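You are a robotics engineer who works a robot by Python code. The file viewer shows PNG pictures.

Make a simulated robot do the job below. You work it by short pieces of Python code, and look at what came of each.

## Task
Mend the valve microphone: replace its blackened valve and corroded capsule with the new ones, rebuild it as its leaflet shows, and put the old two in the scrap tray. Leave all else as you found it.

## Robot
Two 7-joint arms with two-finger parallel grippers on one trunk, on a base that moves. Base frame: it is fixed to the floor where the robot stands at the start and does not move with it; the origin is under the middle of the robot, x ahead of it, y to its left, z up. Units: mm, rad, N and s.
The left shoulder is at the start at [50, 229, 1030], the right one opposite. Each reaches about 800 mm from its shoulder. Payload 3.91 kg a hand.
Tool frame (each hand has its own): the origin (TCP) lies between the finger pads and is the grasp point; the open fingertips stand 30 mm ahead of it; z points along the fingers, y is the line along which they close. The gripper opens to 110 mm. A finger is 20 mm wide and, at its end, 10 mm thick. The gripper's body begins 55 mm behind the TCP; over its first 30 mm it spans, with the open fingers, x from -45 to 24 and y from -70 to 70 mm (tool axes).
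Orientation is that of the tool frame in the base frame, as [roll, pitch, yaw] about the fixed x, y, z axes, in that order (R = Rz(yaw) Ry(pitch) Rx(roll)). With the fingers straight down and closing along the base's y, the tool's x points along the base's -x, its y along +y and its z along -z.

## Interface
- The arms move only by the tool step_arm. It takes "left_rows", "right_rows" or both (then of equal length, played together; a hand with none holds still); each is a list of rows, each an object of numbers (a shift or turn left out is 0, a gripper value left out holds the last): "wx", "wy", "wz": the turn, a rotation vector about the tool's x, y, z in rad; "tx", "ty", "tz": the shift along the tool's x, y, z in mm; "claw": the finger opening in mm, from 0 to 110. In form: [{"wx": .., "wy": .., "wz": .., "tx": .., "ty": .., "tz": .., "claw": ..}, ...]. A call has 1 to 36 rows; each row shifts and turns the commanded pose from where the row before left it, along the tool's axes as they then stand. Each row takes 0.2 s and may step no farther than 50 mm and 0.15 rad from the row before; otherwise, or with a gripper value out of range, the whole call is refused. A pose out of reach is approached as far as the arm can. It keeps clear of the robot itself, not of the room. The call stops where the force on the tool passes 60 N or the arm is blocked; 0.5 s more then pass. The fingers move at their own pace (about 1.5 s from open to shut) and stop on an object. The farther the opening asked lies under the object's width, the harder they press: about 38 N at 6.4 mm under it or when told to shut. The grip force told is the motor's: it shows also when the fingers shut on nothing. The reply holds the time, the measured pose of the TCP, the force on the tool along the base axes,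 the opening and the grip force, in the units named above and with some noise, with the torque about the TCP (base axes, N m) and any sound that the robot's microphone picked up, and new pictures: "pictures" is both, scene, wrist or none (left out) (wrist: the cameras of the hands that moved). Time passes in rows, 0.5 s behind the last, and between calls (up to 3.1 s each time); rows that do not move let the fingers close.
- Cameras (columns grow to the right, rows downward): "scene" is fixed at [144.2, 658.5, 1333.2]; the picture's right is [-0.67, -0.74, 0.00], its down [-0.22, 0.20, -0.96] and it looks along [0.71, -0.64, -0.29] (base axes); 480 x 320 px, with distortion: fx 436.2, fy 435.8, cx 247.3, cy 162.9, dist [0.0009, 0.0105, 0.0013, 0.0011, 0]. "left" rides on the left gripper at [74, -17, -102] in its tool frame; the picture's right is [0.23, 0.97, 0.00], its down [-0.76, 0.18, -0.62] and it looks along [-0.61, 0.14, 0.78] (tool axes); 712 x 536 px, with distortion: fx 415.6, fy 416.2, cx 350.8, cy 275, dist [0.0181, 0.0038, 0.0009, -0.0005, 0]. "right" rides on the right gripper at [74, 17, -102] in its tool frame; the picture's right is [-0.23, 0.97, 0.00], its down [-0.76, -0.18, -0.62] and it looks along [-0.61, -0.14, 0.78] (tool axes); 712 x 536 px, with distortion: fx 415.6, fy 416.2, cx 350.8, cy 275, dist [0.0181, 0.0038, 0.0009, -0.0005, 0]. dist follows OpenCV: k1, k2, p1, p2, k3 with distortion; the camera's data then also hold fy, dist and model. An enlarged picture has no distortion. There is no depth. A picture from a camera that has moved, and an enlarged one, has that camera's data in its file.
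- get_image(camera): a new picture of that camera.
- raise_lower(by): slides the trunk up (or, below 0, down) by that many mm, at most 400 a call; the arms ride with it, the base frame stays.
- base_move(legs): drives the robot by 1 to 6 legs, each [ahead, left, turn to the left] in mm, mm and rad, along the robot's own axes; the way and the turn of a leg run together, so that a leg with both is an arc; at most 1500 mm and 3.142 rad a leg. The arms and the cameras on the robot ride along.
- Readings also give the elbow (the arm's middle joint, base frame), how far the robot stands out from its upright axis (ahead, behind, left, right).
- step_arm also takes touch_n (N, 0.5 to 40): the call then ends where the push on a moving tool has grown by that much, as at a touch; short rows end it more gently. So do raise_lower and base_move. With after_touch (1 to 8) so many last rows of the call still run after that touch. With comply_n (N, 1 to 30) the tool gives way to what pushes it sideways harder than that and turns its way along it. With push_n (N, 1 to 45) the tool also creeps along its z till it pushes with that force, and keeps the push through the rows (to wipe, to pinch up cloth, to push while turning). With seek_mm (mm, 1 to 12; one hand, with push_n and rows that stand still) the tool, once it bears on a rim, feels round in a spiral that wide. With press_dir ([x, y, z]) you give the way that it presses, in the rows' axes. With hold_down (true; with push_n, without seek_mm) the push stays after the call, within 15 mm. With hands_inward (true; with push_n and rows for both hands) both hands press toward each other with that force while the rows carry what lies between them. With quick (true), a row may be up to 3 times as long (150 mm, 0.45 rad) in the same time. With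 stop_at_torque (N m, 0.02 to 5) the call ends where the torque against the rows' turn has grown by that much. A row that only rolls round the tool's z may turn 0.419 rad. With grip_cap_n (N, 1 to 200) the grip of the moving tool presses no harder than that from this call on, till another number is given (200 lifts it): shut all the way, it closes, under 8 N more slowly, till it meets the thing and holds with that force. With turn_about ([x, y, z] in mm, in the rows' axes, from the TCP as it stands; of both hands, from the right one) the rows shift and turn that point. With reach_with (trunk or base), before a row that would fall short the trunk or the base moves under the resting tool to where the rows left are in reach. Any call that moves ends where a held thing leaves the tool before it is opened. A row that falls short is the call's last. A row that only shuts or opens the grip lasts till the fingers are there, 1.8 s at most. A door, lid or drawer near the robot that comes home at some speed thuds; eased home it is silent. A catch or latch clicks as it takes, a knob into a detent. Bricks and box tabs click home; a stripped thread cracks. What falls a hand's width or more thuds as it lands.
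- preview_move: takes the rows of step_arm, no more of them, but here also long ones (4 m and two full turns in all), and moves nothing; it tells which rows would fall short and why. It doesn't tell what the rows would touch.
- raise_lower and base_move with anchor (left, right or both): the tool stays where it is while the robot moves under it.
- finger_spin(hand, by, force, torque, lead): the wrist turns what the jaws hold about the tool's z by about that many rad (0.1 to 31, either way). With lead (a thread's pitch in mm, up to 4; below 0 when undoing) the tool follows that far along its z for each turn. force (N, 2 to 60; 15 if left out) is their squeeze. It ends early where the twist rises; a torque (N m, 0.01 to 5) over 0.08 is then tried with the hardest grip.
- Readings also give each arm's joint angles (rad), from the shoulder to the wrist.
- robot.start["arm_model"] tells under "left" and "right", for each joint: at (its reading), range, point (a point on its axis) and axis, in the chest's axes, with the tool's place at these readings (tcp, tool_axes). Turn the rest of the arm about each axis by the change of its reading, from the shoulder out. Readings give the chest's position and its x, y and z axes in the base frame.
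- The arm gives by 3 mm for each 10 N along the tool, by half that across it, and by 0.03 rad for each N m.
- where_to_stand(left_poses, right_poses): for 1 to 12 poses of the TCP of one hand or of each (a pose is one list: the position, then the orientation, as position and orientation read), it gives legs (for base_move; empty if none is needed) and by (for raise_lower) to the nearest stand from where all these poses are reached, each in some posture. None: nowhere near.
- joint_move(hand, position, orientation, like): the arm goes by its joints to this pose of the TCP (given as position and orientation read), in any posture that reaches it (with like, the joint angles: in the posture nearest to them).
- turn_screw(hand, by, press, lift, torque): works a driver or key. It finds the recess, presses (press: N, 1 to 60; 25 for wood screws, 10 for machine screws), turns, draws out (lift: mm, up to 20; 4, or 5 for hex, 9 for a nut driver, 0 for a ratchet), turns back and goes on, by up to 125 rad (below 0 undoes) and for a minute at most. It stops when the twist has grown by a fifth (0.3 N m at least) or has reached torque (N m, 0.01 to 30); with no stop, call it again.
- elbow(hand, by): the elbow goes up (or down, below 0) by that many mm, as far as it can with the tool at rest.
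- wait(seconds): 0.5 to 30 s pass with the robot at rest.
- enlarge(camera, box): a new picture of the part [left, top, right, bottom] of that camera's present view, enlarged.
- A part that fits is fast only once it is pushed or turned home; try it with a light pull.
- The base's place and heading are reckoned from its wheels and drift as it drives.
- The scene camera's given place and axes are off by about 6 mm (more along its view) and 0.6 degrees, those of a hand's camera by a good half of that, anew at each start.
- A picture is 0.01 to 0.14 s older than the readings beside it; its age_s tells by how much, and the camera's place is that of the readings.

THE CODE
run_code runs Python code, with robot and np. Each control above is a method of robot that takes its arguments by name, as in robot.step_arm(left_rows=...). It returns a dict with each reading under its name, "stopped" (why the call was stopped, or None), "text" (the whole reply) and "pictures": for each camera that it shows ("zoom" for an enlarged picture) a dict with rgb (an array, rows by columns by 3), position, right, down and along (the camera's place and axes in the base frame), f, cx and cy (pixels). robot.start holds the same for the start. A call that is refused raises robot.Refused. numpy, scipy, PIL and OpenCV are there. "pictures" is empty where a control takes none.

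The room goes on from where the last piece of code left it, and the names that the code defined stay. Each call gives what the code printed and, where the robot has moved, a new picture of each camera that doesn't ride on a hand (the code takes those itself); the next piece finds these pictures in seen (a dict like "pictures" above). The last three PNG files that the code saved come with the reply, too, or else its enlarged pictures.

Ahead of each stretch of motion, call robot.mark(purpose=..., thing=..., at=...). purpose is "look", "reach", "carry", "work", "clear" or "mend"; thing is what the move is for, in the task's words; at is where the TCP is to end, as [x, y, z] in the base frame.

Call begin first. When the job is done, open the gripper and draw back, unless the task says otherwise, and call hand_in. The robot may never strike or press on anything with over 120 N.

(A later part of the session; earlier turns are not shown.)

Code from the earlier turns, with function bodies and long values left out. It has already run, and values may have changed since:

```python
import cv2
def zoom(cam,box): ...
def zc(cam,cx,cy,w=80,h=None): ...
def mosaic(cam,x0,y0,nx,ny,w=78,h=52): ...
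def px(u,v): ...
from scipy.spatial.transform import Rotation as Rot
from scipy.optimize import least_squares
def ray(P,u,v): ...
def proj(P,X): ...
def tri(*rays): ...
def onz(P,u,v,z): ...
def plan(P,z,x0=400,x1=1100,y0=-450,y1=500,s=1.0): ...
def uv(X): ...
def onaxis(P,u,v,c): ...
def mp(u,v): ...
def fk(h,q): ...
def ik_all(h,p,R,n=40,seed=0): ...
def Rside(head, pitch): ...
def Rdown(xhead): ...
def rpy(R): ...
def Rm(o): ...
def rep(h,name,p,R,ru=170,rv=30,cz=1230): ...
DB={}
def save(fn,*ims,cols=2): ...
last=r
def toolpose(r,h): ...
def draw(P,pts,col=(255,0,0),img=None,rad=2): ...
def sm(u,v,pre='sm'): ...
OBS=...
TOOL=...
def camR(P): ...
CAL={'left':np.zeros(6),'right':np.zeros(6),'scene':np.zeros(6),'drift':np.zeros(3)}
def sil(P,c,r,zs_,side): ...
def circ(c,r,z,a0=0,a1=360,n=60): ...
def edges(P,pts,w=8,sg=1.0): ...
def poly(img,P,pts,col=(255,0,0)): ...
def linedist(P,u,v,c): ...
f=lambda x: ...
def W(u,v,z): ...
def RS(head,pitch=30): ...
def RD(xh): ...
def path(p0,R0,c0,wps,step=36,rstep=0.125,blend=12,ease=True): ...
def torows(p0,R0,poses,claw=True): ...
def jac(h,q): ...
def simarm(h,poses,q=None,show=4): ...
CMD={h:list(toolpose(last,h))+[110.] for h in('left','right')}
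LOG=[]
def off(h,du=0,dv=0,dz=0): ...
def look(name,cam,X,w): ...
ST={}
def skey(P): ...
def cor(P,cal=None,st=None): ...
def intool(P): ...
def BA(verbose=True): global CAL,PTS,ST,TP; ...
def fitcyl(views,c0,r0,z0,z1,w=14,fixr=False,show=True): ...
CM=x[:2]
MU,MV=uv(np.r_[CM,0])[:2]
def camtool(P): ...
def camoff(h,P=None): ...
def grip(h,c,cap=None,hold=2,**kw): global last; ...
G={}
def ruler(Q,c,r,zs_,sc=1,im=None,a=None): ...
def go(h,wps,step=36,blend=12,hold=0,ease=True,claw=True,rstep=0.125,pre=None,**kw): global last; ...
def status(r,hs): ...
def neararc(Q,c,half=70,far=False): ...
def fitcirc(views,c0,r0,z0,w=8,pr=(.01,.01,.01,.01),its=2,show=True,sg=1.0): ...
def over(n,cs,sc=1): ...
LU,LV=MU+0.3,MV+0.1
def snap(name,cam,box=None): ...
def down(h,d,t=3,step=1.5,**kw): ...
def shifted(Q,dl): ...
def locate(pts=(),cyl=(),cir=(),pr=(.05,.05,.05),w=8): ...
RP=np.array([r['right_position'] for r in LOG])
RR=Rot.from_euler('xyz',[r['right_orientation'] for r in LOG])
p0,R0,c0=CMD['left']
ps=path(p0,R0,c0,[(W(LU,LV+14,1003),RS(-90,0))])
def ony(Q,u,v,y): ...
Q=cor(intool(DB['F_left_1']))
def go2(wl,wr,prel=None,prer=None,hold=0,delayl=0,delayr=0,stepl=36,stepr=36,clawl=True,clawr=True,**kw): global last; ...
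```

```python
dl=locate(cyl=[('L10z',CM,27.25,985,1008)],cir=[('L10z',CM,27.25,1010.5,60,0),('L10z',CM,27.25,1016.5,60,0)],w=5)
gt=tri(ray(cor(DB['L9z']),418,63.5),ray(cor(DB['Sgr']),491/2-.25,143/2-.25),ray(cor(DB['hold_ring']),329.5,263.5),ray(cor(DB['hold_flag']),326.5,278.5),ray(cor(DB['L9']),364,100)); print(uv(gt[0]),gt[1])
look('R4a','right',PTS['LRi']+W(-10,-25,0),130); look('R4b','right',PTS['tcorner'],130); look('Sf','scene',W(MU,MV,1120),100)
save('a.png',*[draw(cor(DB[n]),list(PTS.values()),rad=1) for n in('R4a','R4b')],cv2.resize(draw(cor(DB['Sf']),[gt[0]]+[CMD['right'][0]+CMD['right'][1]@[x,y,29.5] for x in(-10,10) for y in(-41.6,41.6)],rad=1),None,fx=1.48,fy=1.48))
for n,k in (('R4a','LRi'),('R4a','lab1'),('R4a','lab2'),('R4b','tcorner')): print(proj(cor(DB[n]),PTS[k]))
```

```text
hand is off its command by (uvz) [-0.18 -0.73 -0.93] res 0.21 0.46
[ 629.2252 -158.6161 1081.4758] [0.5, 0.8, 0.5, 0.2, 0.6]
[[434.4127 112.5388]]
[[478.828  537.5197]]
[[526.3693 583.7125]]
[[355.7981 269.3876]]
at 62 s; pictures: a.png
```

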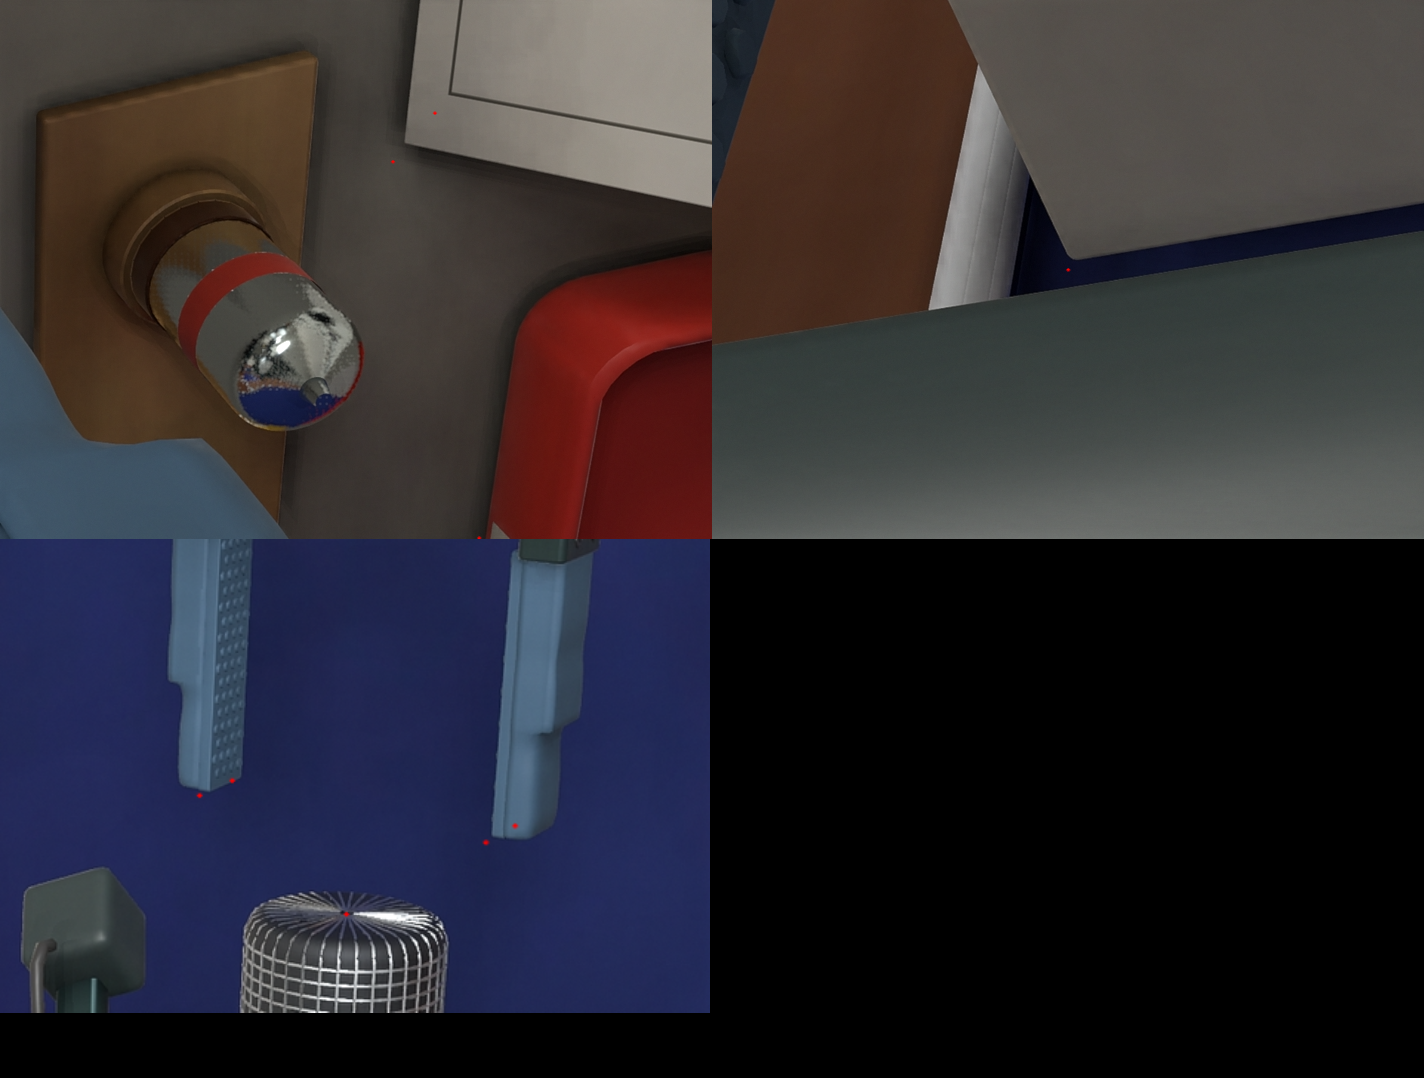

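```python
OBS['LRi']+=[('R4a',450.5,93.5),('R3a',358,258)]; OBS['LRo']+=[('R4a',406,143.5),('R3a',325.5,240.5)]; OBS['lab1']+=[('R4a',493,521),('R3a',98,356)]
OBS['lab2']+=[('R3a',88,396)]; OBS['hole3']+=[('R3b',358,258)]; OBS['lab3']+=[('R3b',349,458)]; OBS['tcorner']+=[('R4b',359,260)]
OBS['gtop']=[('R4z',365,337),('R3a',430.5,32),('Sf',346/1.479-.15,374/1.479-.15),('L9z',418,63.5),('hold_ring',329.5,263.5)]
OBS['vtip']=[('L3a',286,391),('L3b',430.5,39.5),('R4a',320,401),('L9',131.5,88.5)]
OBS['LRo']+=[('L9',99,142),('hold_ring',101,209)]; OBS['hole3']+=[('L9',179,41),('hold_ring',175,108)]; OBS['tcorner']+=[('L9',473,60),('hold_ring',458,113)]
OBS['vtip']=OBS['vtip'][:3]
import inspect
def BA(verbose=True):
    global CAL,PTS,TP,ST
    names=list(OBS); X0=[tri(*[ray(cor(DB[p]),u,v) for p,u,v in OBS[n]])[0] for n in names]
    skd={skey(DB[p]):('cmd' in DB[p]) for n in names for p,u,v in OBS[n] if DB[p]['cam']!='scene'}; sk=sorted(skd)
    sig=np.array([[.003]*3+[(2. if k[0]=='right' else 1.)]*3 if skd[k] else [.002]*3+[1.]*3 for k in sk])
    tn=['s1','s2','tip']; T0=[TP[k] for k in tn]; n0=30+3*len(names)
    x0=np.r_[CAL['left'],CAL['right'],CAL['scene'],CAL['drift'],np.ravel(T0),np.ravel(X0),np.ravel([ST.get(k,np.zeros(6)) for k in sk])]
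    def un(x): return {'left':x[:6],'right':x[6:12],'scene':x[12:18],'drift':x[18:21]},dict(zip(tn,x[21:30].reshape(-1,3))),dict(zip(names,x[30:n0].reshape(-1,3))),dict(zip(sk,x[n0:].reshape(-1,6)))
    def f(x,lab=False):
        cal,tp,pts,st=un(x); res=[];labs=[];cache={}
        for n in names:
            for p,u,v in OBS[n]:
                if p not in cache: cache[p]=cor(DB[p],cal,st)
                Q=cache[p]; res+=list((proj(Q,pts[n])[0]-[u,v])/Q['f']/max(0.0007,.8/Q['f'])); labs.append((n,p))
        for p,u,v,n,sx,sy in TOOL:
            Q=cor(intool(DB[p]),cal,st); res+=list((proj(Q,tp[n]*[sx,sy,1])[0]-[u,v])/Q['f']/(0.0015 if n=='tip' else 0.0007)); labs.append((n,p))
        if lab: return labs,np.reshape(res,(-1,2))
        pr=np.r_[cal['left'][:3]/.005,cal['left'][3:]/3,cal['right'][:3]/.005,cal['right'][3:]/3,cal['scene'][:3]/.012,cal['scene'][3:]/8,cal['drift']/[4,4,.008],(tp['tip']-[10,56,29.7])/[.5,.8,.4],(x[n0:].reshape(-1,6)/sig).ravel()]
        return np.r_[res,pr]
    s=least_squares(f,x0,loss='soft_l1',f_scale=2,x_scale='jac',max_nfev=12)
    CAL,TP,PTS,ST=un(s.x); sd=np.sqrt(np.diag(np.linalg.inv(s.jac.T@s.jac)))
    if verbose:
        for i,(kk,vv) in enumerate(CAL.items()): print(kk,np.round(vv,4),'sd',np.round(sd[i*6:i*6+len(vv)],4))
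        print(TP)
        for kk in ST: print(np.array(kk[1:]),kk[0],ST[kk])
        for i,n in enumerate(names): print(n,np.round(uv(PTS[n]),1),np.round(sd[30+3*i:33+3*i],1))
        labs,rr=f(s.x,True)
        print('rms',np.sqrt((rr**2).mean()))
        for l,e in zip(labs,rr):
            if np.abs(e).max()>2: print(l,e)
BA()
camoff('right',DB['R4']); 
x=fitcyl([('R2mic',(1,-1)),('L2mic',(1,)),('Sfoam',(1,-1)),('L3foam',(1,-1))],CM,36,1034,1076,w=12)
x=fitcyl([('L5z',(1,-1)),('Sgr',(1,-1)),('L9z',(1,-1))],CM,27.2,985,1005,w=8)
dl=locate(cyl=[('L10z',x,27.25,985,1008)],cir=[('L10z',x,27.25,1010.5,60,0),('L10z',x,27.25,1016.5,60,0)],w=5)
```

```text
left [0.0002 0.0029 0.0072 1.4216 0.8827 6.8879] sd [0.0014 0.0013 0.0008 0.2015 0.3358 1.1854]
right [-0.0066 -0.0016  0.0011 -0.8029  3.4412  0.644 ] sd [0.0015 0.0014 0.0006 0.2247 0.3461 1.2398]
scene [-0.0069 -0.0104 -0.0083  4.7228  4.9666  4.955 ] sd [0.0027 0.0019 0.0021 1.8168 2.5448 2.6334]
drift [-2.9744 -0.9381  0.0016] sd [1.4693 1.8779 0.0025]
{'s1': array([ 22.7385,  25.9562, -65.3861]), 's2': array([ 22.8919,  47.1191, -65.5047]), 'tip': array([ 9.8842, 56.6409, 29.482 ])}
[ 261.4   88.2 1321.7] left [ 0.0005 -0.0002 -0.001   0.2069 -0.0812  0.6357]
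[ 381.1  244.  1511.5] left [-0.0008  0.0013  0.0001 -0.3279  0.6728 -0.0129]
[ 630.4  125.6 1216.1] left [-0.0013 -0.0009 -0.0001  0.8423  0.7876 -1.282 ]
[ 638.7  111.6 1195.1] left [-0.      0.0009  0.0033 -0.3387 -0.6041  0.0186]
[ 649.3   69.9 1240.7] left [-0.0021  0.0005  0.0037 -0.4866  0.0436  1.3334]
[ 197.1  -86.8 1341.8] right [ 0.0002 -0.0014 -0.0009 -0.3944 -0.1918 -0.3314]
[ 358.2   56.6 1531.3] right [-0.0025 -0.0001 -0.0005  0.4842  0.8484 -0.256 ]
[ 360.1   57.1 1532. ] right [ 0.0006 -0.0006 -0.0008 -0.4233 -0.2203  0.2219]
[ 647.6   75.3 1242. ] right [-0.0025 -0.0004 -0.0008 -1.546   0.8355  0.7931]
dotA [ 593.6 -140.5  941. ] [0.8 0.9 1.6]
dotB [ 648.3 -124.1  940.9] [0.8 0.8 1.6]
LLo [820.6 149.7 853.8] [1.4 1.1 2.2]
LLi [824.  140.9 860.7] [1.4 1.1 2.2]
LRo [ 823.1 -271.8  854.4] [1.6 1.2 2.3]
LRi [ 825.9 -261.8  861.3] [1.6 1.2 2.3]
g1 [868.8  61.2 936.6] [1.6 1.1 2. ]
g2 [868.7 -19.7 936.9] [1.6 0.9 2. ]
a11 [835.3 101.1 880.9] [1.5 1.  2.2]
a6 [879.4 101.4 957.6] [1.6 1.  2. ]
a7 [881.2  20.6 959.3] [1.6 0.9 2. ]
post1 [744.5 219.3 917.1] [1.2 1.2 2. ]
hole3 [ 786.1 -392.4  865. ] [1.5 1.6 2.2]
lab1 [ 845.5 -348.6  857.4] [1.8 1.5 2.4]
tcorner [ 471.5 -489.2  849.8] [1.  1.9 2. ]
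lab2 [ 846.  -349.   874.9] [1.8 1.5 2.3]
lab3 [ 846.3 -419.5  874.6] [1.9 1.7 2.3]
gtop [ 629.5 -158.6 1081.6] [0.6 0.8 1.3]
vtip [ 782.9 -276.1  924.2] [1.9 1.7 2.8]
rms 0.6242218400533782
('g1', 'L2leaf') [-2.9955 -1.5133]
right cam-tcp [ 627.4 -160.9 1140.1] minus cmd [-1.88 -1.    0.08] [-0.0022  0.0014  0.0004]
cyl uv [ 629.08 -159.28] r 36.04
   R2mic 1 [ 0.  -0.  -0.  -0.  -0.  -0.  -0.  -0.   0.1  0.1]
   R2mic -1 [0.1 0.1 0.1 0.1 0.1 0.1 0.1 0.1 0.1 0.1]
   L2mic 1 [-0.  -0.  -0.1 -0.  -0.  -0.1  1.2 -0.1 -0.  -0. ]
   Sfoam 1 [ 0.1 -0.1  0.1 -0.1  0.1  0.1  0.1 -0.1  0.   0. ]
   Sfoam -1 [-0.2 -0.2 -0.2 -0.2 -0.2 -0.2 -0.2 -0.2 -0.2 -0.1]
   L3foam 1 [0.1 0.  0.  0.  0.  0.  0.  0.  0.  0. ]
   L3foam -1 [0.  0.1 0.1 0.1 0.1 0.1 0.1 0.1 0.1 0.1]
cyl uv [ 629.42 -160.09] r 27.23
   L5z 1 [0.  0.  0.  0.  0.  0.  0.  0.  0.1 0.1]
   L5z -1 [-0.2 -0.3 -0.3 -0.3 -0.1 -0.1 -0.1 -0.1  0.6  0.2]
   Sgr 1 [-0.  -0.2 -0.  -0.  -0.  -0.2 -0.2 -0.  -0.  -0. ]
   Sgr -1 [ 0.   0.2 -0.2  0.   0.   0.   0.   0.   0.   0. ]
   L9z 1 [ 0.  0.  0.  0.  0.  0.  0.  0.  0. -0.]
   L9z -1 [0.  0.  0.  0.  0.  0.  0.1 1.3 0.9]
hand is off its command by (uvz) [-0.04 -0.97 -1.07] res 0.17 0.46
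at 62 s; pictures: none, as the robot has not moved
```

```python
MU,MV=629.25,-159.4; CM=W(MU,MV,0)[:2]; LU,LV=MU+0.3,MV+0.2
CMD['right'][0]=CMD['right'][0]+W(-1.9,-1.0,0.1)
CMD['left'][0]=CMD['left'][0]+[0,0,-1.0]
RU,RV=MU,MV
G['grilleR']=W(RU,RV,1070)
robot.mark(purpose='reach',thing='mesh head',at=list(G['grilleR']))
r=go2([(off('left',dz=3.2),None,62)],[(G['grilleR'],None,68)],stepr=20,hold=1)
r=grip('left',40,cap=200)
snap('R5','right'); look('R5z','right',W(MU,MV,1070),330); look('L11z','left',W(MU,MV+10,1010),300); look('S5','scene',W(MU,MV,1040),80)
Q=cor(DB['R5z'])
save('a.png',DB['R5'],draw(Q,[PTS['gtop']],rad=1),over('L11z',[np.r_[CM,27.25,1010.5],np.r_[CM,27.25,1016.5]]),cv2.resize(DB['S5']['rgb'],None,fx=1.48,fy=1.48)); print(proj(Q,PTS['gtop']))
```

```text
left t=63.1 uvz [ 630.  -146.3 1006.8] err [ 0.4 -0.5 -0.4] rot [ 0.002 -0.004 -0.001] F [-0.4  0.   0.1] T [-0.01  0.04 -0.01] w 62.4 g 0.0 elb [ 474.  300. 1049.] q [ 0.97  0.12 -1.3   1.28  2.23 -0.5   1.81] chest 1217.5
right t=63.1 uvz [ 629.6 -159.1 1069.9] err [ 0.4  0.3 -0.1] rot [-0.003  0.003 -0.001] F [-0.  -0.2 -0.8] T [-0.01  0.   -0.01] w 68.6 g 0.1 elb [ 428. -368. 1339.] q [ 2.13  0.72 -2.18  1.78 -1.2   1.29 -0.7 ] chest 1217.5
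left t=64.3 uvz [ 629.8 -146.3 1007. ] err [ 0.2 -0.5 -0.2] rot [ 0.002 -0.004 -0.003] F [-1.1 -0.2  0.3] T [-0.02  0.01 -0.05] w 53.4 g 38.0 elb [ 473.  300. 1046.] q [ 0.97  0.12 -1.3   1.28  2.23 -0.5   1.81] chest 1217.5
[[357.7504 315.1543]]
at 64 s; pictures: scene, a.png
```

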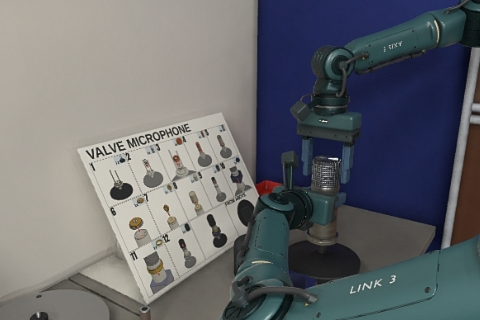

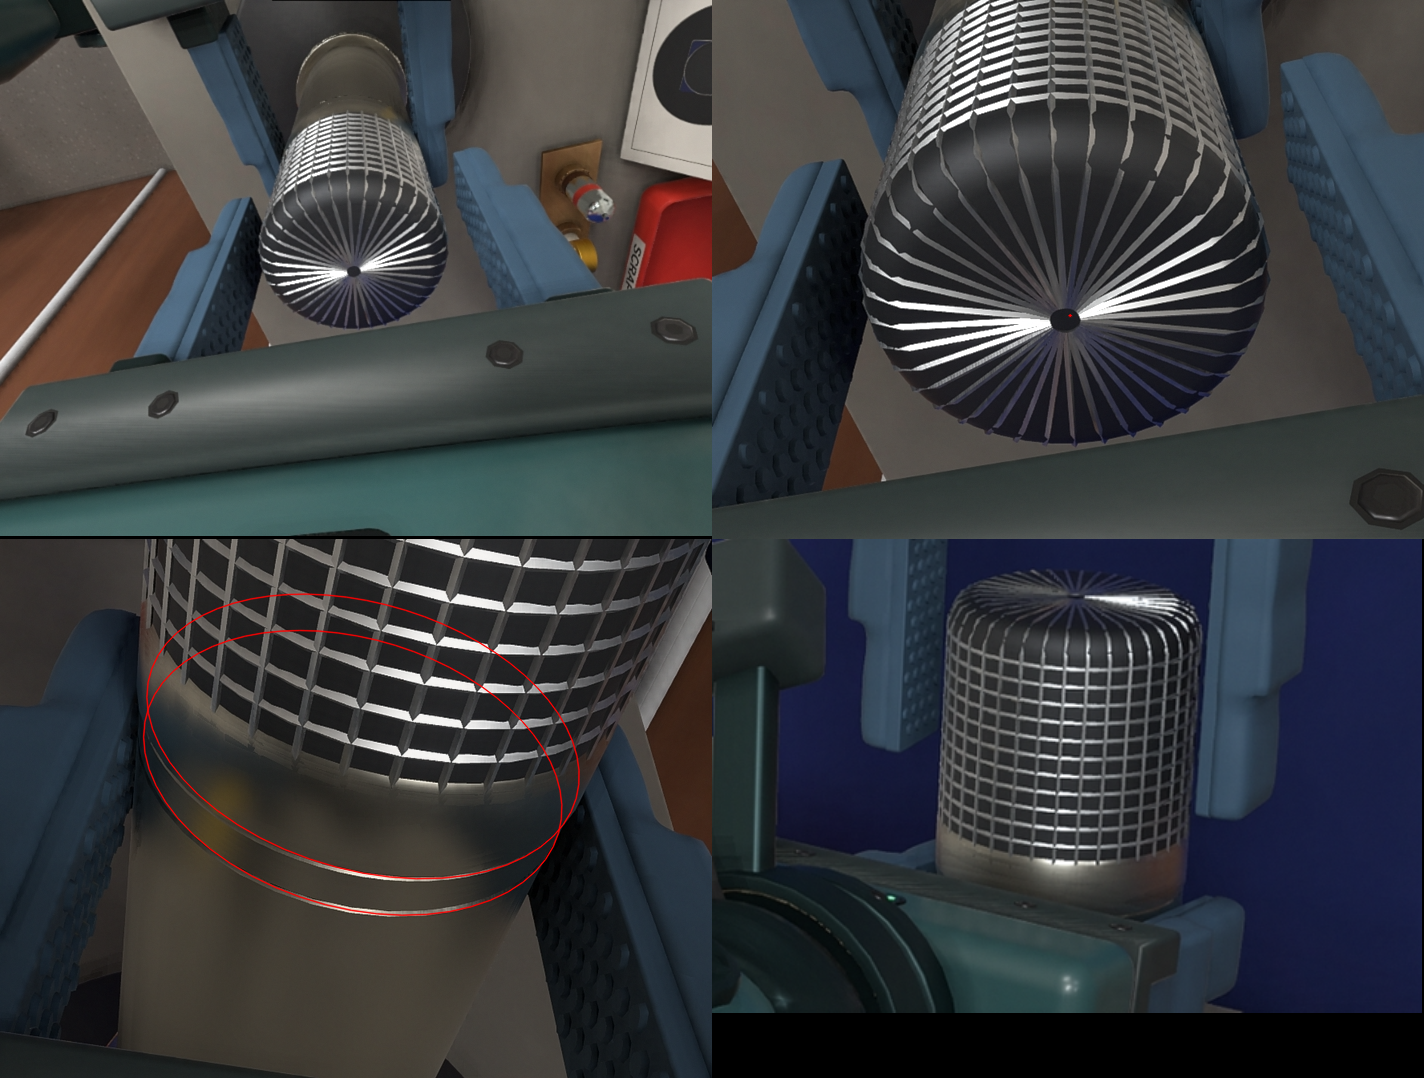

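```python
r=grip('right',40,cap=30)
snap('hold_grilleR0','right')
robot.mark(purpose='work',thing='mesh head',at=list(off('right',dz=16)))
r=go('right',[(off('right',dz=16),)],step=2.7,ease=False,touch_n=32,claw=False,hold=0); status(r,['left'])
snap('hold_grilleR','right'); look('L12z','left',W(MU,MV+10,1015),300); look('S5','scene',W(MU,MV,1040),80)
save('a.png',DB['hold_grilleR0'],DB['hold_grilleR'],DB['L12z'],cv2.resize(DB['S5']['rgb'],None,fx=1.48,fy=1.48))
```

```text
right t=65.7 uvz [ 629.4 -160.9 1070. ] err [ 0.1 -1.5  0. ] rot [-0.005  0.003 -0.001] F [-0.4  0.3  0. ] T [-0.03 -0.02  0.  ] w 53.3 g 29.8 elb [ 428. -368. 1339.] q [ 2.13  0.73 -2.18  1.78 -1.2   1.29 -0.7 ] chest 1217.5
right t=67.4 uvz [ 630.8 -159.8 1083.3] err [ 1.5 -0.4 -2.7] rot [-0.005  0.005 -0.001] F [ -1.1  -1.2 -14. ] T [-0.04  0.06 -0.02] w 53.3 g 30.1 elb [ 428. -371. 1341.] q [ 2.14  0.73 -2.17  1.77 -1.19  1.32 -0.71] chest 1217.6
left t=67.4 uvz [ 630.3 -146.9 1011.8] err [ 0.7 -1.1  4.6] rot [-0.01  -0.006  0.   ] F [ 0.4 -0.1 10.6] T [-0.13 -0.02 -0.01] w 53.6 g 37.8 elb [ 472.  301. 1045.] q [ 0.97  0.12 -1.29  1.29  2.24 -0.5   1.81] chest 1217.6
at 68 s; pictures: scene, a.png
```

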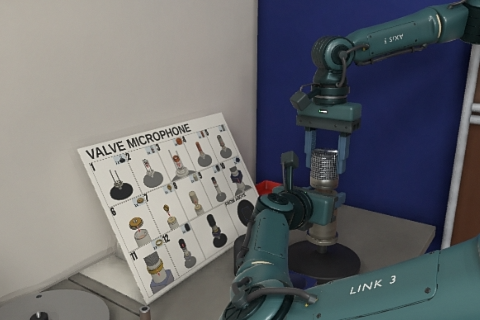

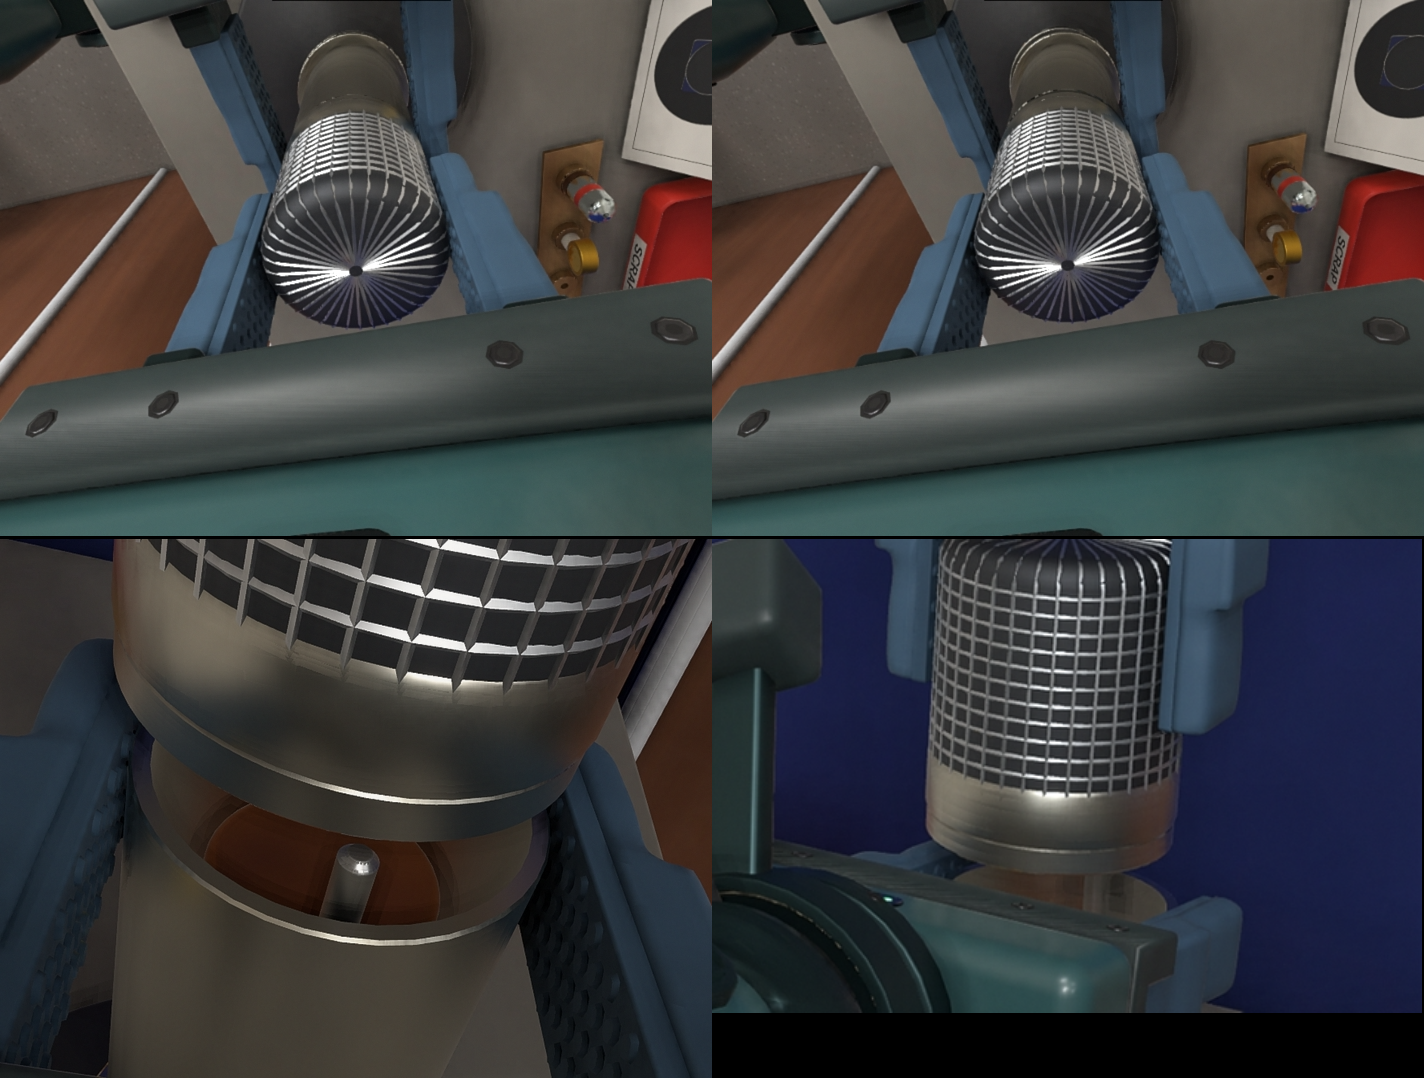

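```python
r=robot.wait(seconds=0.5); last=r; status(r,['left','right'])
look('L12z','left',W(MU,MV+10,1020),300)
a=fitcirc([('L12z',60,0)],CM,27.25,1010.5,w=8,pr=(.3,.3,5,.01))
b=fitcirc([('L12z',70,0)],CM,27.0,1024,w=12,pr=(.3,.3,.01,.01))
c=fitcirc([('L12z',60,0)],CM,27.25,1030,w=10,pr=(.3,.3,5,.01))
look('Sb3','scene',W(MU,MV,915),80)
Q=cor(DB['L12z']); print('rod tip',uv(onz(Q,355,322,1012)))
save('a.png',over('L12z',[a,b,c]),DB['L12z'],cv2.resize(DB['Sb3']['rgb'],None,fx=1.48,fy=1.48),cv2.resize(DB['L2']['rgb'][235:400,440:660],None,fx=3.2,fy=3.2,interpolation=cv2.INTER_CUBIC)[::-1,::-1])
```

```text
left t=68.1 uvz [ 630.3 -146.8 1006.7] err [ 0.8 -1.  -0.5] rot [-0.001 -0.004 -0.002] F [-0.7  1.1  1.8] T [-0.03  0.04  0.  ] w 53.1 g 37.8 elb [ 477.  298. 1044.] q [ 0.97  0.12 -1.3   1.28  2.23 -0.5   1.81] chest 1217.5
right t=68.1 uvz [ 630.7 -158.5 1087.1] err [1.5 0.9 1.1] rot [-0.003  0.003 -0.001] F [-0.6  0.5 -2.3] T [ 0.01 -0.    0.  ] w 53.3 g 29.7 elb [ 425. -370. 1343.] q [ 2.15  0.73 -2.17  1.76 -1.18  1.33 -0.71] chest 1217.5
circ uv [ 629.65 -158.74] r 27.25 z 1011.74 {'L12z': (0.02, 0.12)}
circ uv [ 631.24 -159.84] r 27.52 z 1025.38 {'L12z': (-0.0, 0.02)}
circ uv [ 630.86 -157.76] r 27.26 z 1031.71 {'L12z': (-0.01, 0.14)}
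rod tip [ 627.5396 -149.4893 1012.    ]
at 68 s; pictures: scene, a.png
```

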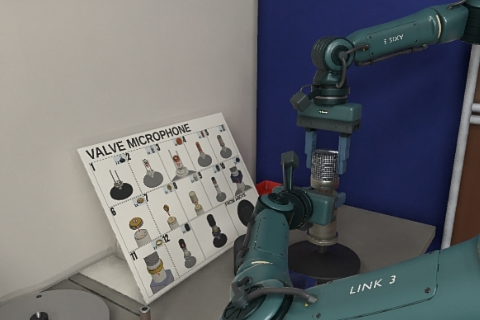

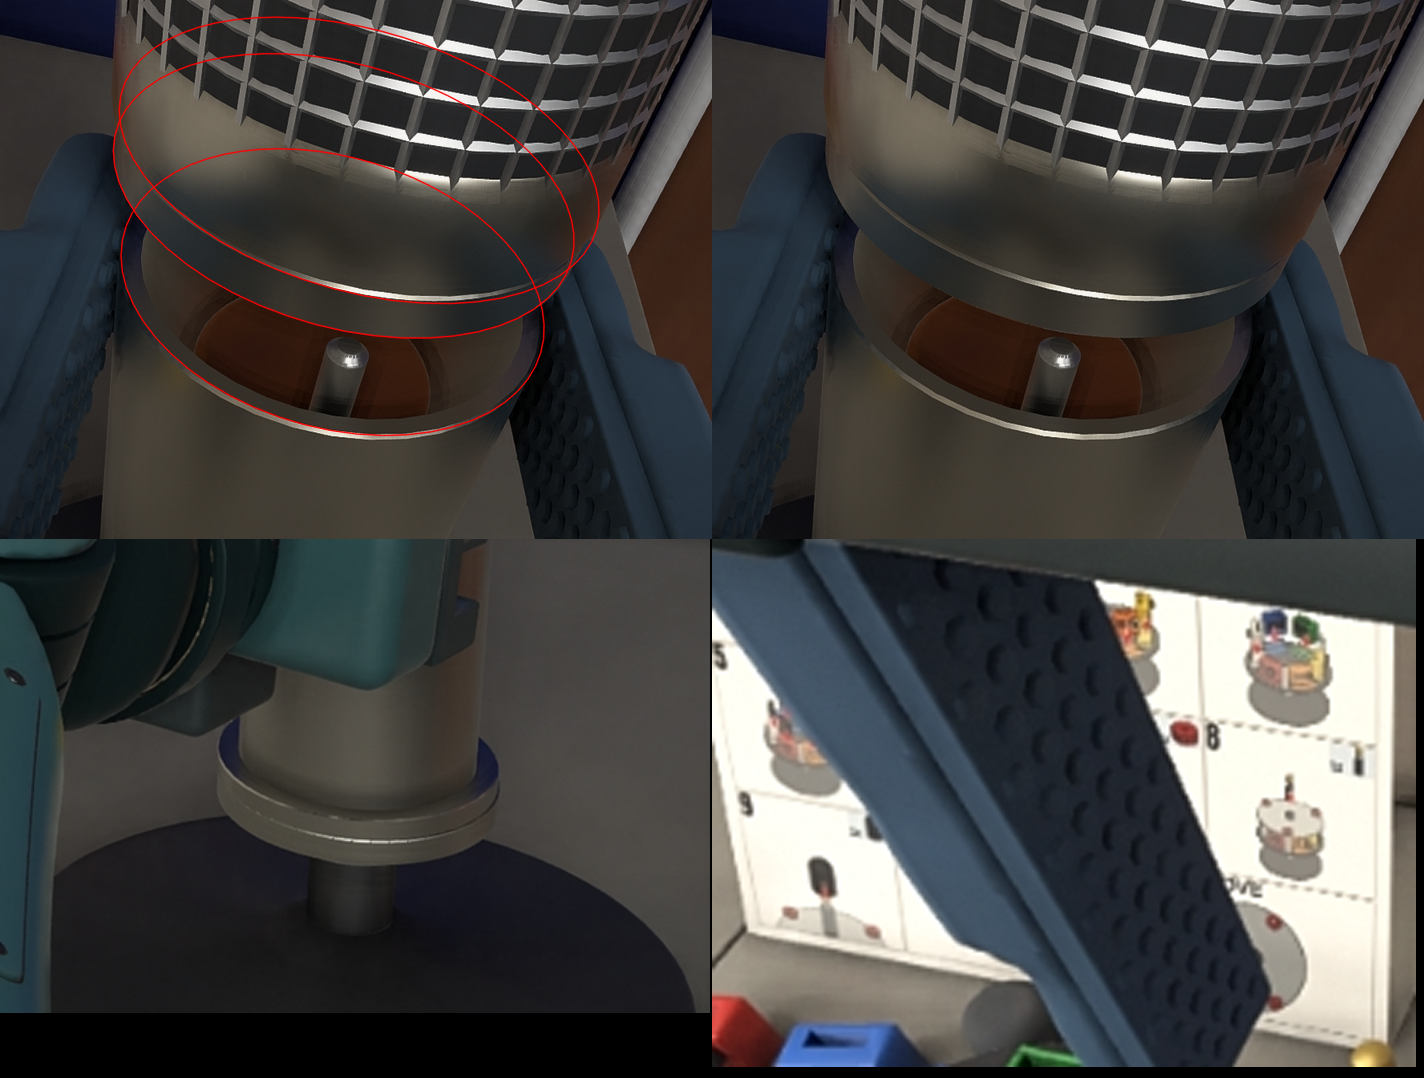

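```python
robot.mark(purpose='mend',thing='deck',at=list(off('left',du=1,dz=29)))
r=go2([(off('left',du=1.0,dz=29),None,64,12)],[(off('right',dz=16),None,None,8)],prel=64,clawr=False,delayr=2,hold=1)
look('L13z','left',W(MU,MV+10,1040),300); look('S6','scene',W(MU,MV,1040),70)
b=fitcirc([('L13z',70,0)],CM+[1,0],27.25,1041,w=12,pr=(.3,.3,3,.01))
c=fitcirc([('L13z',60,0)],b[:2],27.25,b[3]+6,w=6,pr=(3,3,5,.01))
a=fitcirc([('L13z',60,0)],CM,27.25,1010.5,w=8,pr=(.3,.3,5,.01))
fitcyl([('L13z',(1,-1)),('S6',(1,-1))],CM,27.25,1042,1058,w=8)
save('a.png',over('L13z',[a,b,c]),cv2.resize(DB['S6']['rgb'],None,fx=1.48,fy=1.48),snap('tmp','left'))
```

```text
left t=70.1 uvz [ 630.1 -145.5 1035.6] err [-0.5  0.3 -0.6] rot [ 0.    -0.004 -0.002] F [-0.3  0.1  0.1] T [-0.04  0.    0.04] w 64.5 g 0.0 elb [ 487.  304. 1062.] q [ 1.03  0.13 -1.32  1.34  2.22 -0.48  1.91] chest 1217.4
right t=70.1 uvz [ 631.3 -159.3 1101.9] err [ 2.1  0.1 -0.1] rot [-0.003  0.003 -0.001] F [ 0.7 -0.3 -1.6] T [ 0.03 -0.02 -0.01] w 53.3 g 29.9 elb [ 420. -368. 1346.] q [ 2.17  0.73 -2.15  1.75 -1.16  1.36 -0.72] chest 1217.4
circ uv [ 631.31 -158.51] r 27.27 z 1041.33 {'L13z': (0.01, 0.03)}
circ uv [ 631.29 -158.5 ] r 27.26 z 1046.70 {'L13z': (0.01, 0.13)}
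circ uv [ 629.14 -158.21] r 27.26 z 1011.00 {'L13z': (0.02, 0.13)}
cyl uv [ 629.58 -157.7 ] r 26.83
   L13z 1 [-0.9 -0.6 -0.6 -0.1  0.5 -0.1  0.5 -0.1 -0. ]
   L13z -1 [0.5]
   S6 1 [-0.1 -1.8 -0.3  1.2  1.2  1.3  1.4]
   S6 -1 [ 0.3  0.3  0.2 -0.1 -0.2 -0.2 -0.2 -0.1 -0.2 -0. ]
at 70 s; pictures: scene, a.png
```

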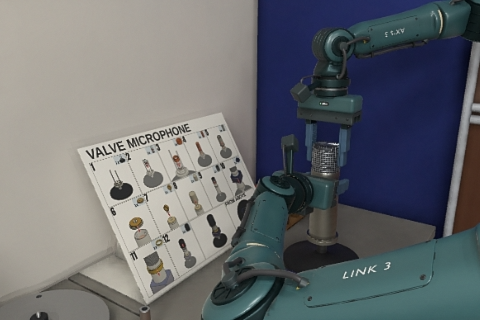

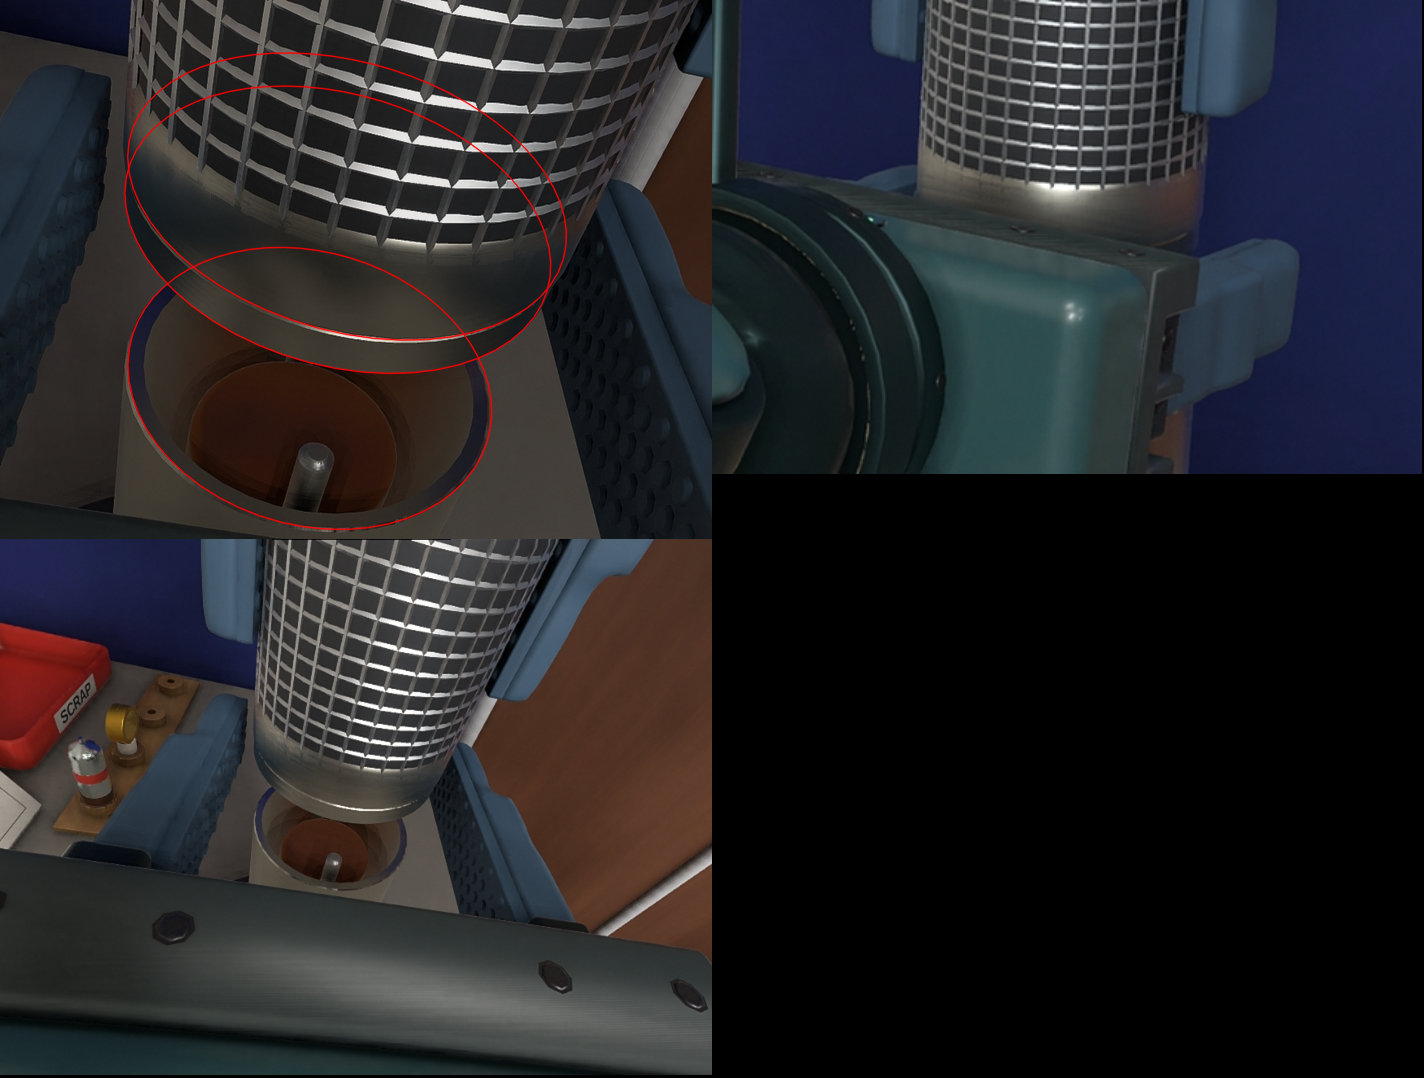

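```python
r=go('left',[(off('left',du=0.75,dz=1.8),None,60)],step=2,ease=False,hold=1)
r=robot.step_arm(left_rows=[{'claw':40},{},{}],right_rows=[{'claw':38},{},{}],grip_cap_n=200); last=r; CMD['left'][2]=40; CMD['right'][2]=38; status(r,['left','right'])
look('L14z','left',W(MU,MV+10,1040),300); snap('hold_grilleR1','right')
b=fitcirc([('L14z',60,0)],CM+[1.5,1],27.25,1041,w=12,pr=(.3,.3,3,.01))
save('a.png',over('L14z',[b]),DB['hold_grilleR1'])
```

```text
left t=70.7 uvz [ 631.6 -145.5 1036.1] err [ 0.3  0.3 -1.9] rot [ 0.    -0.004 -0.004] F [-1.  -0.3  0.4] T [0.07 0.01 0.  ] w 60.6 g 0.2 elb [ 484.  307. 1062.] q [ 1.04  0.14 -1.32  1.34  2.22 -0.48  1.91] chest 1217.5
left t=71.7 uvz [ 631.2 -145.7 1036.3] err [-0.1  0.1 -1.7] rot [-0.001 -0.004 -0.002] F [-1.   1.4  1. ] T [-0.02  0.01  0.  ] w 52.8 g 38.2 elb [ 484.  307. 1062.] q [ 1.04  0.14 -1.32  1.34  2.22 -0.48  1.91] chest 1217.5
right t=71.7 uvz [ 631.5 -159.5 1101.9] err [ 2.2 -0.1 -0.1] rot [-0.005  0.003 -0.001] F [-0.6 -1.  -2.3] T [-0.04  0.02  0.  ] w 53.6 g 37.7 elb [ 422. -369. 1347.] q [ 2.17  0.73 -2.15  1.75 -1.16  1.36 -0.72] chest 1217.5
circ uv [ 631.7  -158.84] r 27.25 z 1041.61 {'L14z': (-0.0, 0.02)}
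at 72 s; pictures: scene, a.png
```

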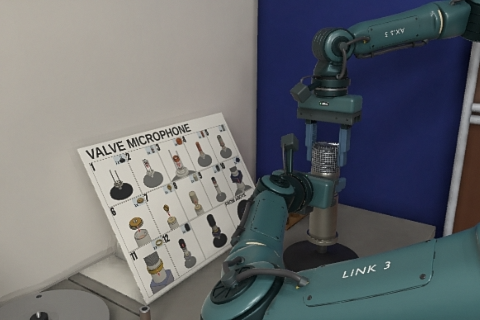

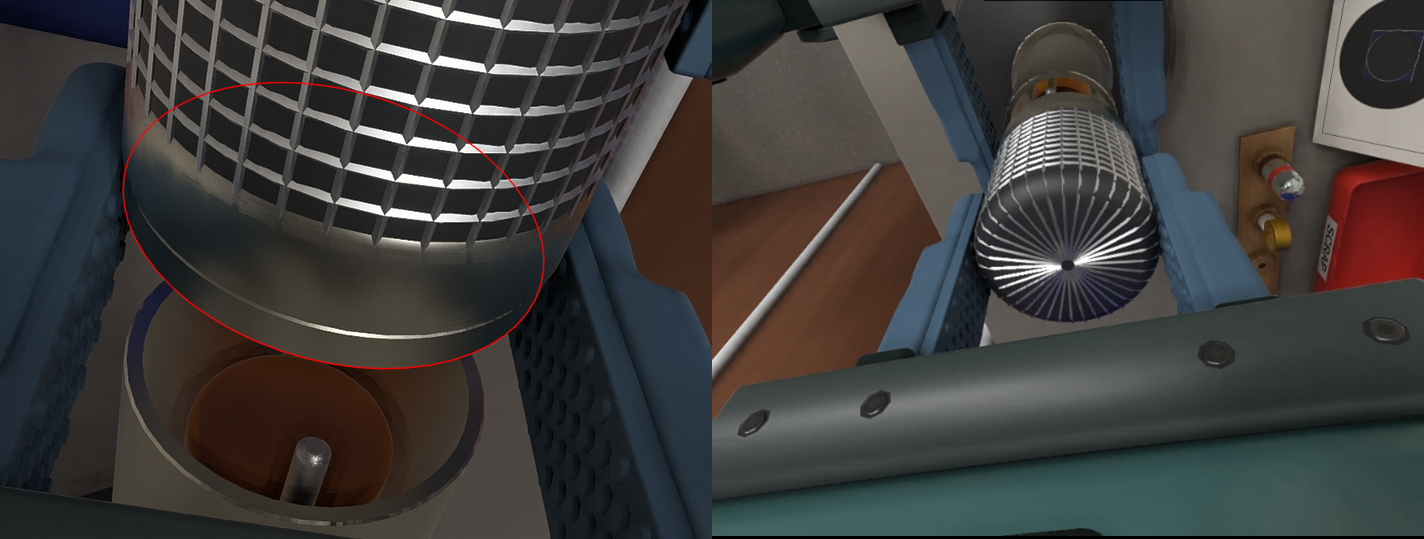

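```python
robot.mark(purpose='work',thing='mesh head',at=list(off('right',dz=20)))
r=go('right',[(off('right',dz=20),)],step=4,ease=False,touch_n=38,claw=False); status(r,['left'])
look('L15z','left',W(MU,MV+10,1040),300); snap('hold_grilleR2','right'); look('S6','scene',W(MU,MV,1060),80)
save('a.png',DB['L15z'],DB['hold_grilleR2'],cv2.resize(DB['S6']['rgb'],None,fx=1.48,fy=1.48))
```

```text
right t=73.1 uvz [ 631.  -160.6 1113. ] err [ 1.7 -1.2 -9. ] rot [-0.012  0.005 -0.001] F [  2.9  -1.2 -22.5] T [-0.18 -0.19 -0.01] w 53.6 g 37.4 elb [ 423. -368. 1350.] q [ 2.19  0.72 -2.14  1.74 -1.15  1.4  -0.72] chest 1217.4
left t=73.1 uvz [ 631.  -146.9 1048.5] err [-0.4 -1.1 10.5] rot [-0.017 -0.004 -0.003] F [-3.3  1.6 20.1] T [-0.24  0.01 -0.01] w 52.8 g 37.5 elb [ 487.  305. 1064.] q [ 1.04  0.13 -1.31  1.35  2.23 -0.48  1.92] chest 1217.4
at 73 s; pictures: scene, a.png
```

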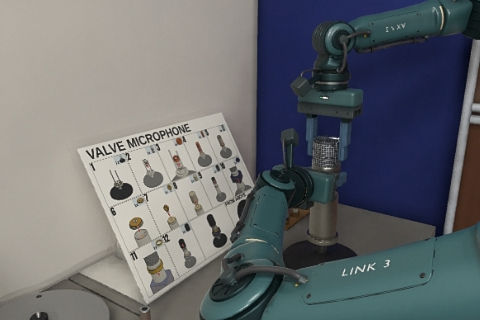

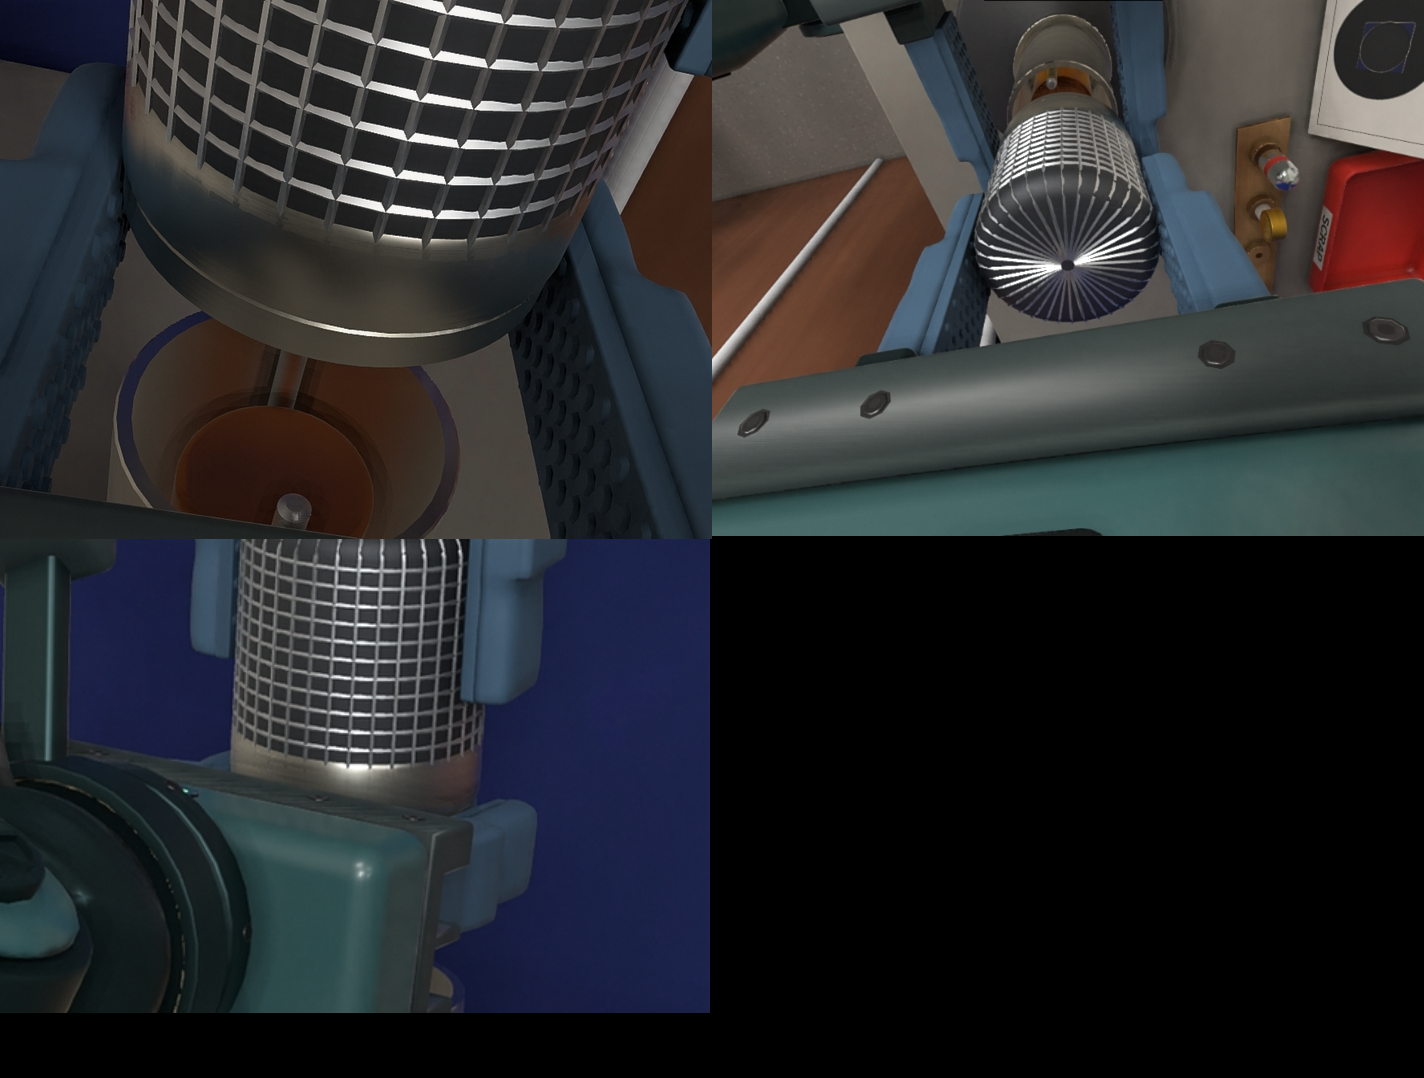

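```python
RD0=CMD['right'][1].copy()
r=robot.step_arm(right_rows=[{'wz':-0.04}]*4,stop_at_torque=0.45); last=r; LOG.append(r)
p,R=toolpose(r,'right'); ang=Rot.from_matrix(R@RD0.T).as_rotvec()[2]; print('turned',ang)
if not r['stopped']: CMD['right'][1]=Rot.from_rotvec([0,0,0.16]).as_matrix()@RD0
status(r,['right','left'])
look('L16z','left',W(MU,MV+10,1040),300); snap('t1','right')
save('a.png',DB['L16z'],DB['t1'])
```

```text
turned 0.15135222736533244
right t=75.0 uvz [ 631.3 -160.5 1113.4] err [ 2.1 -1.1 -8.6] rot [-0.006  0.005 -0.009] F [  3.8  -1.6 -22.9] T [-0.1  -0.25 -0.24] w 53.6 g 37.3 elb [ 421. -371. 1348.] q [ 2.19  0.73 -2.13  1.74 -1.15  1.4  -0.88] chest 1217.3
left t=75.0 uvz [ 631.2 -146.4 1048.6] err [-0.2 -0.6 10.6] rot [-0.021 -0.002  0.002] F [-2.9  1.5 20.3] T [-0.28  0.04  0.23] w 52.8 g 38.2 elb [ 488.  306. 1068.] q [ 1.04  0.14 -1.31  1.35  2.22 -0.47  1.92] chest 1217.3
at 75 s; pictures: scene, a.png
```

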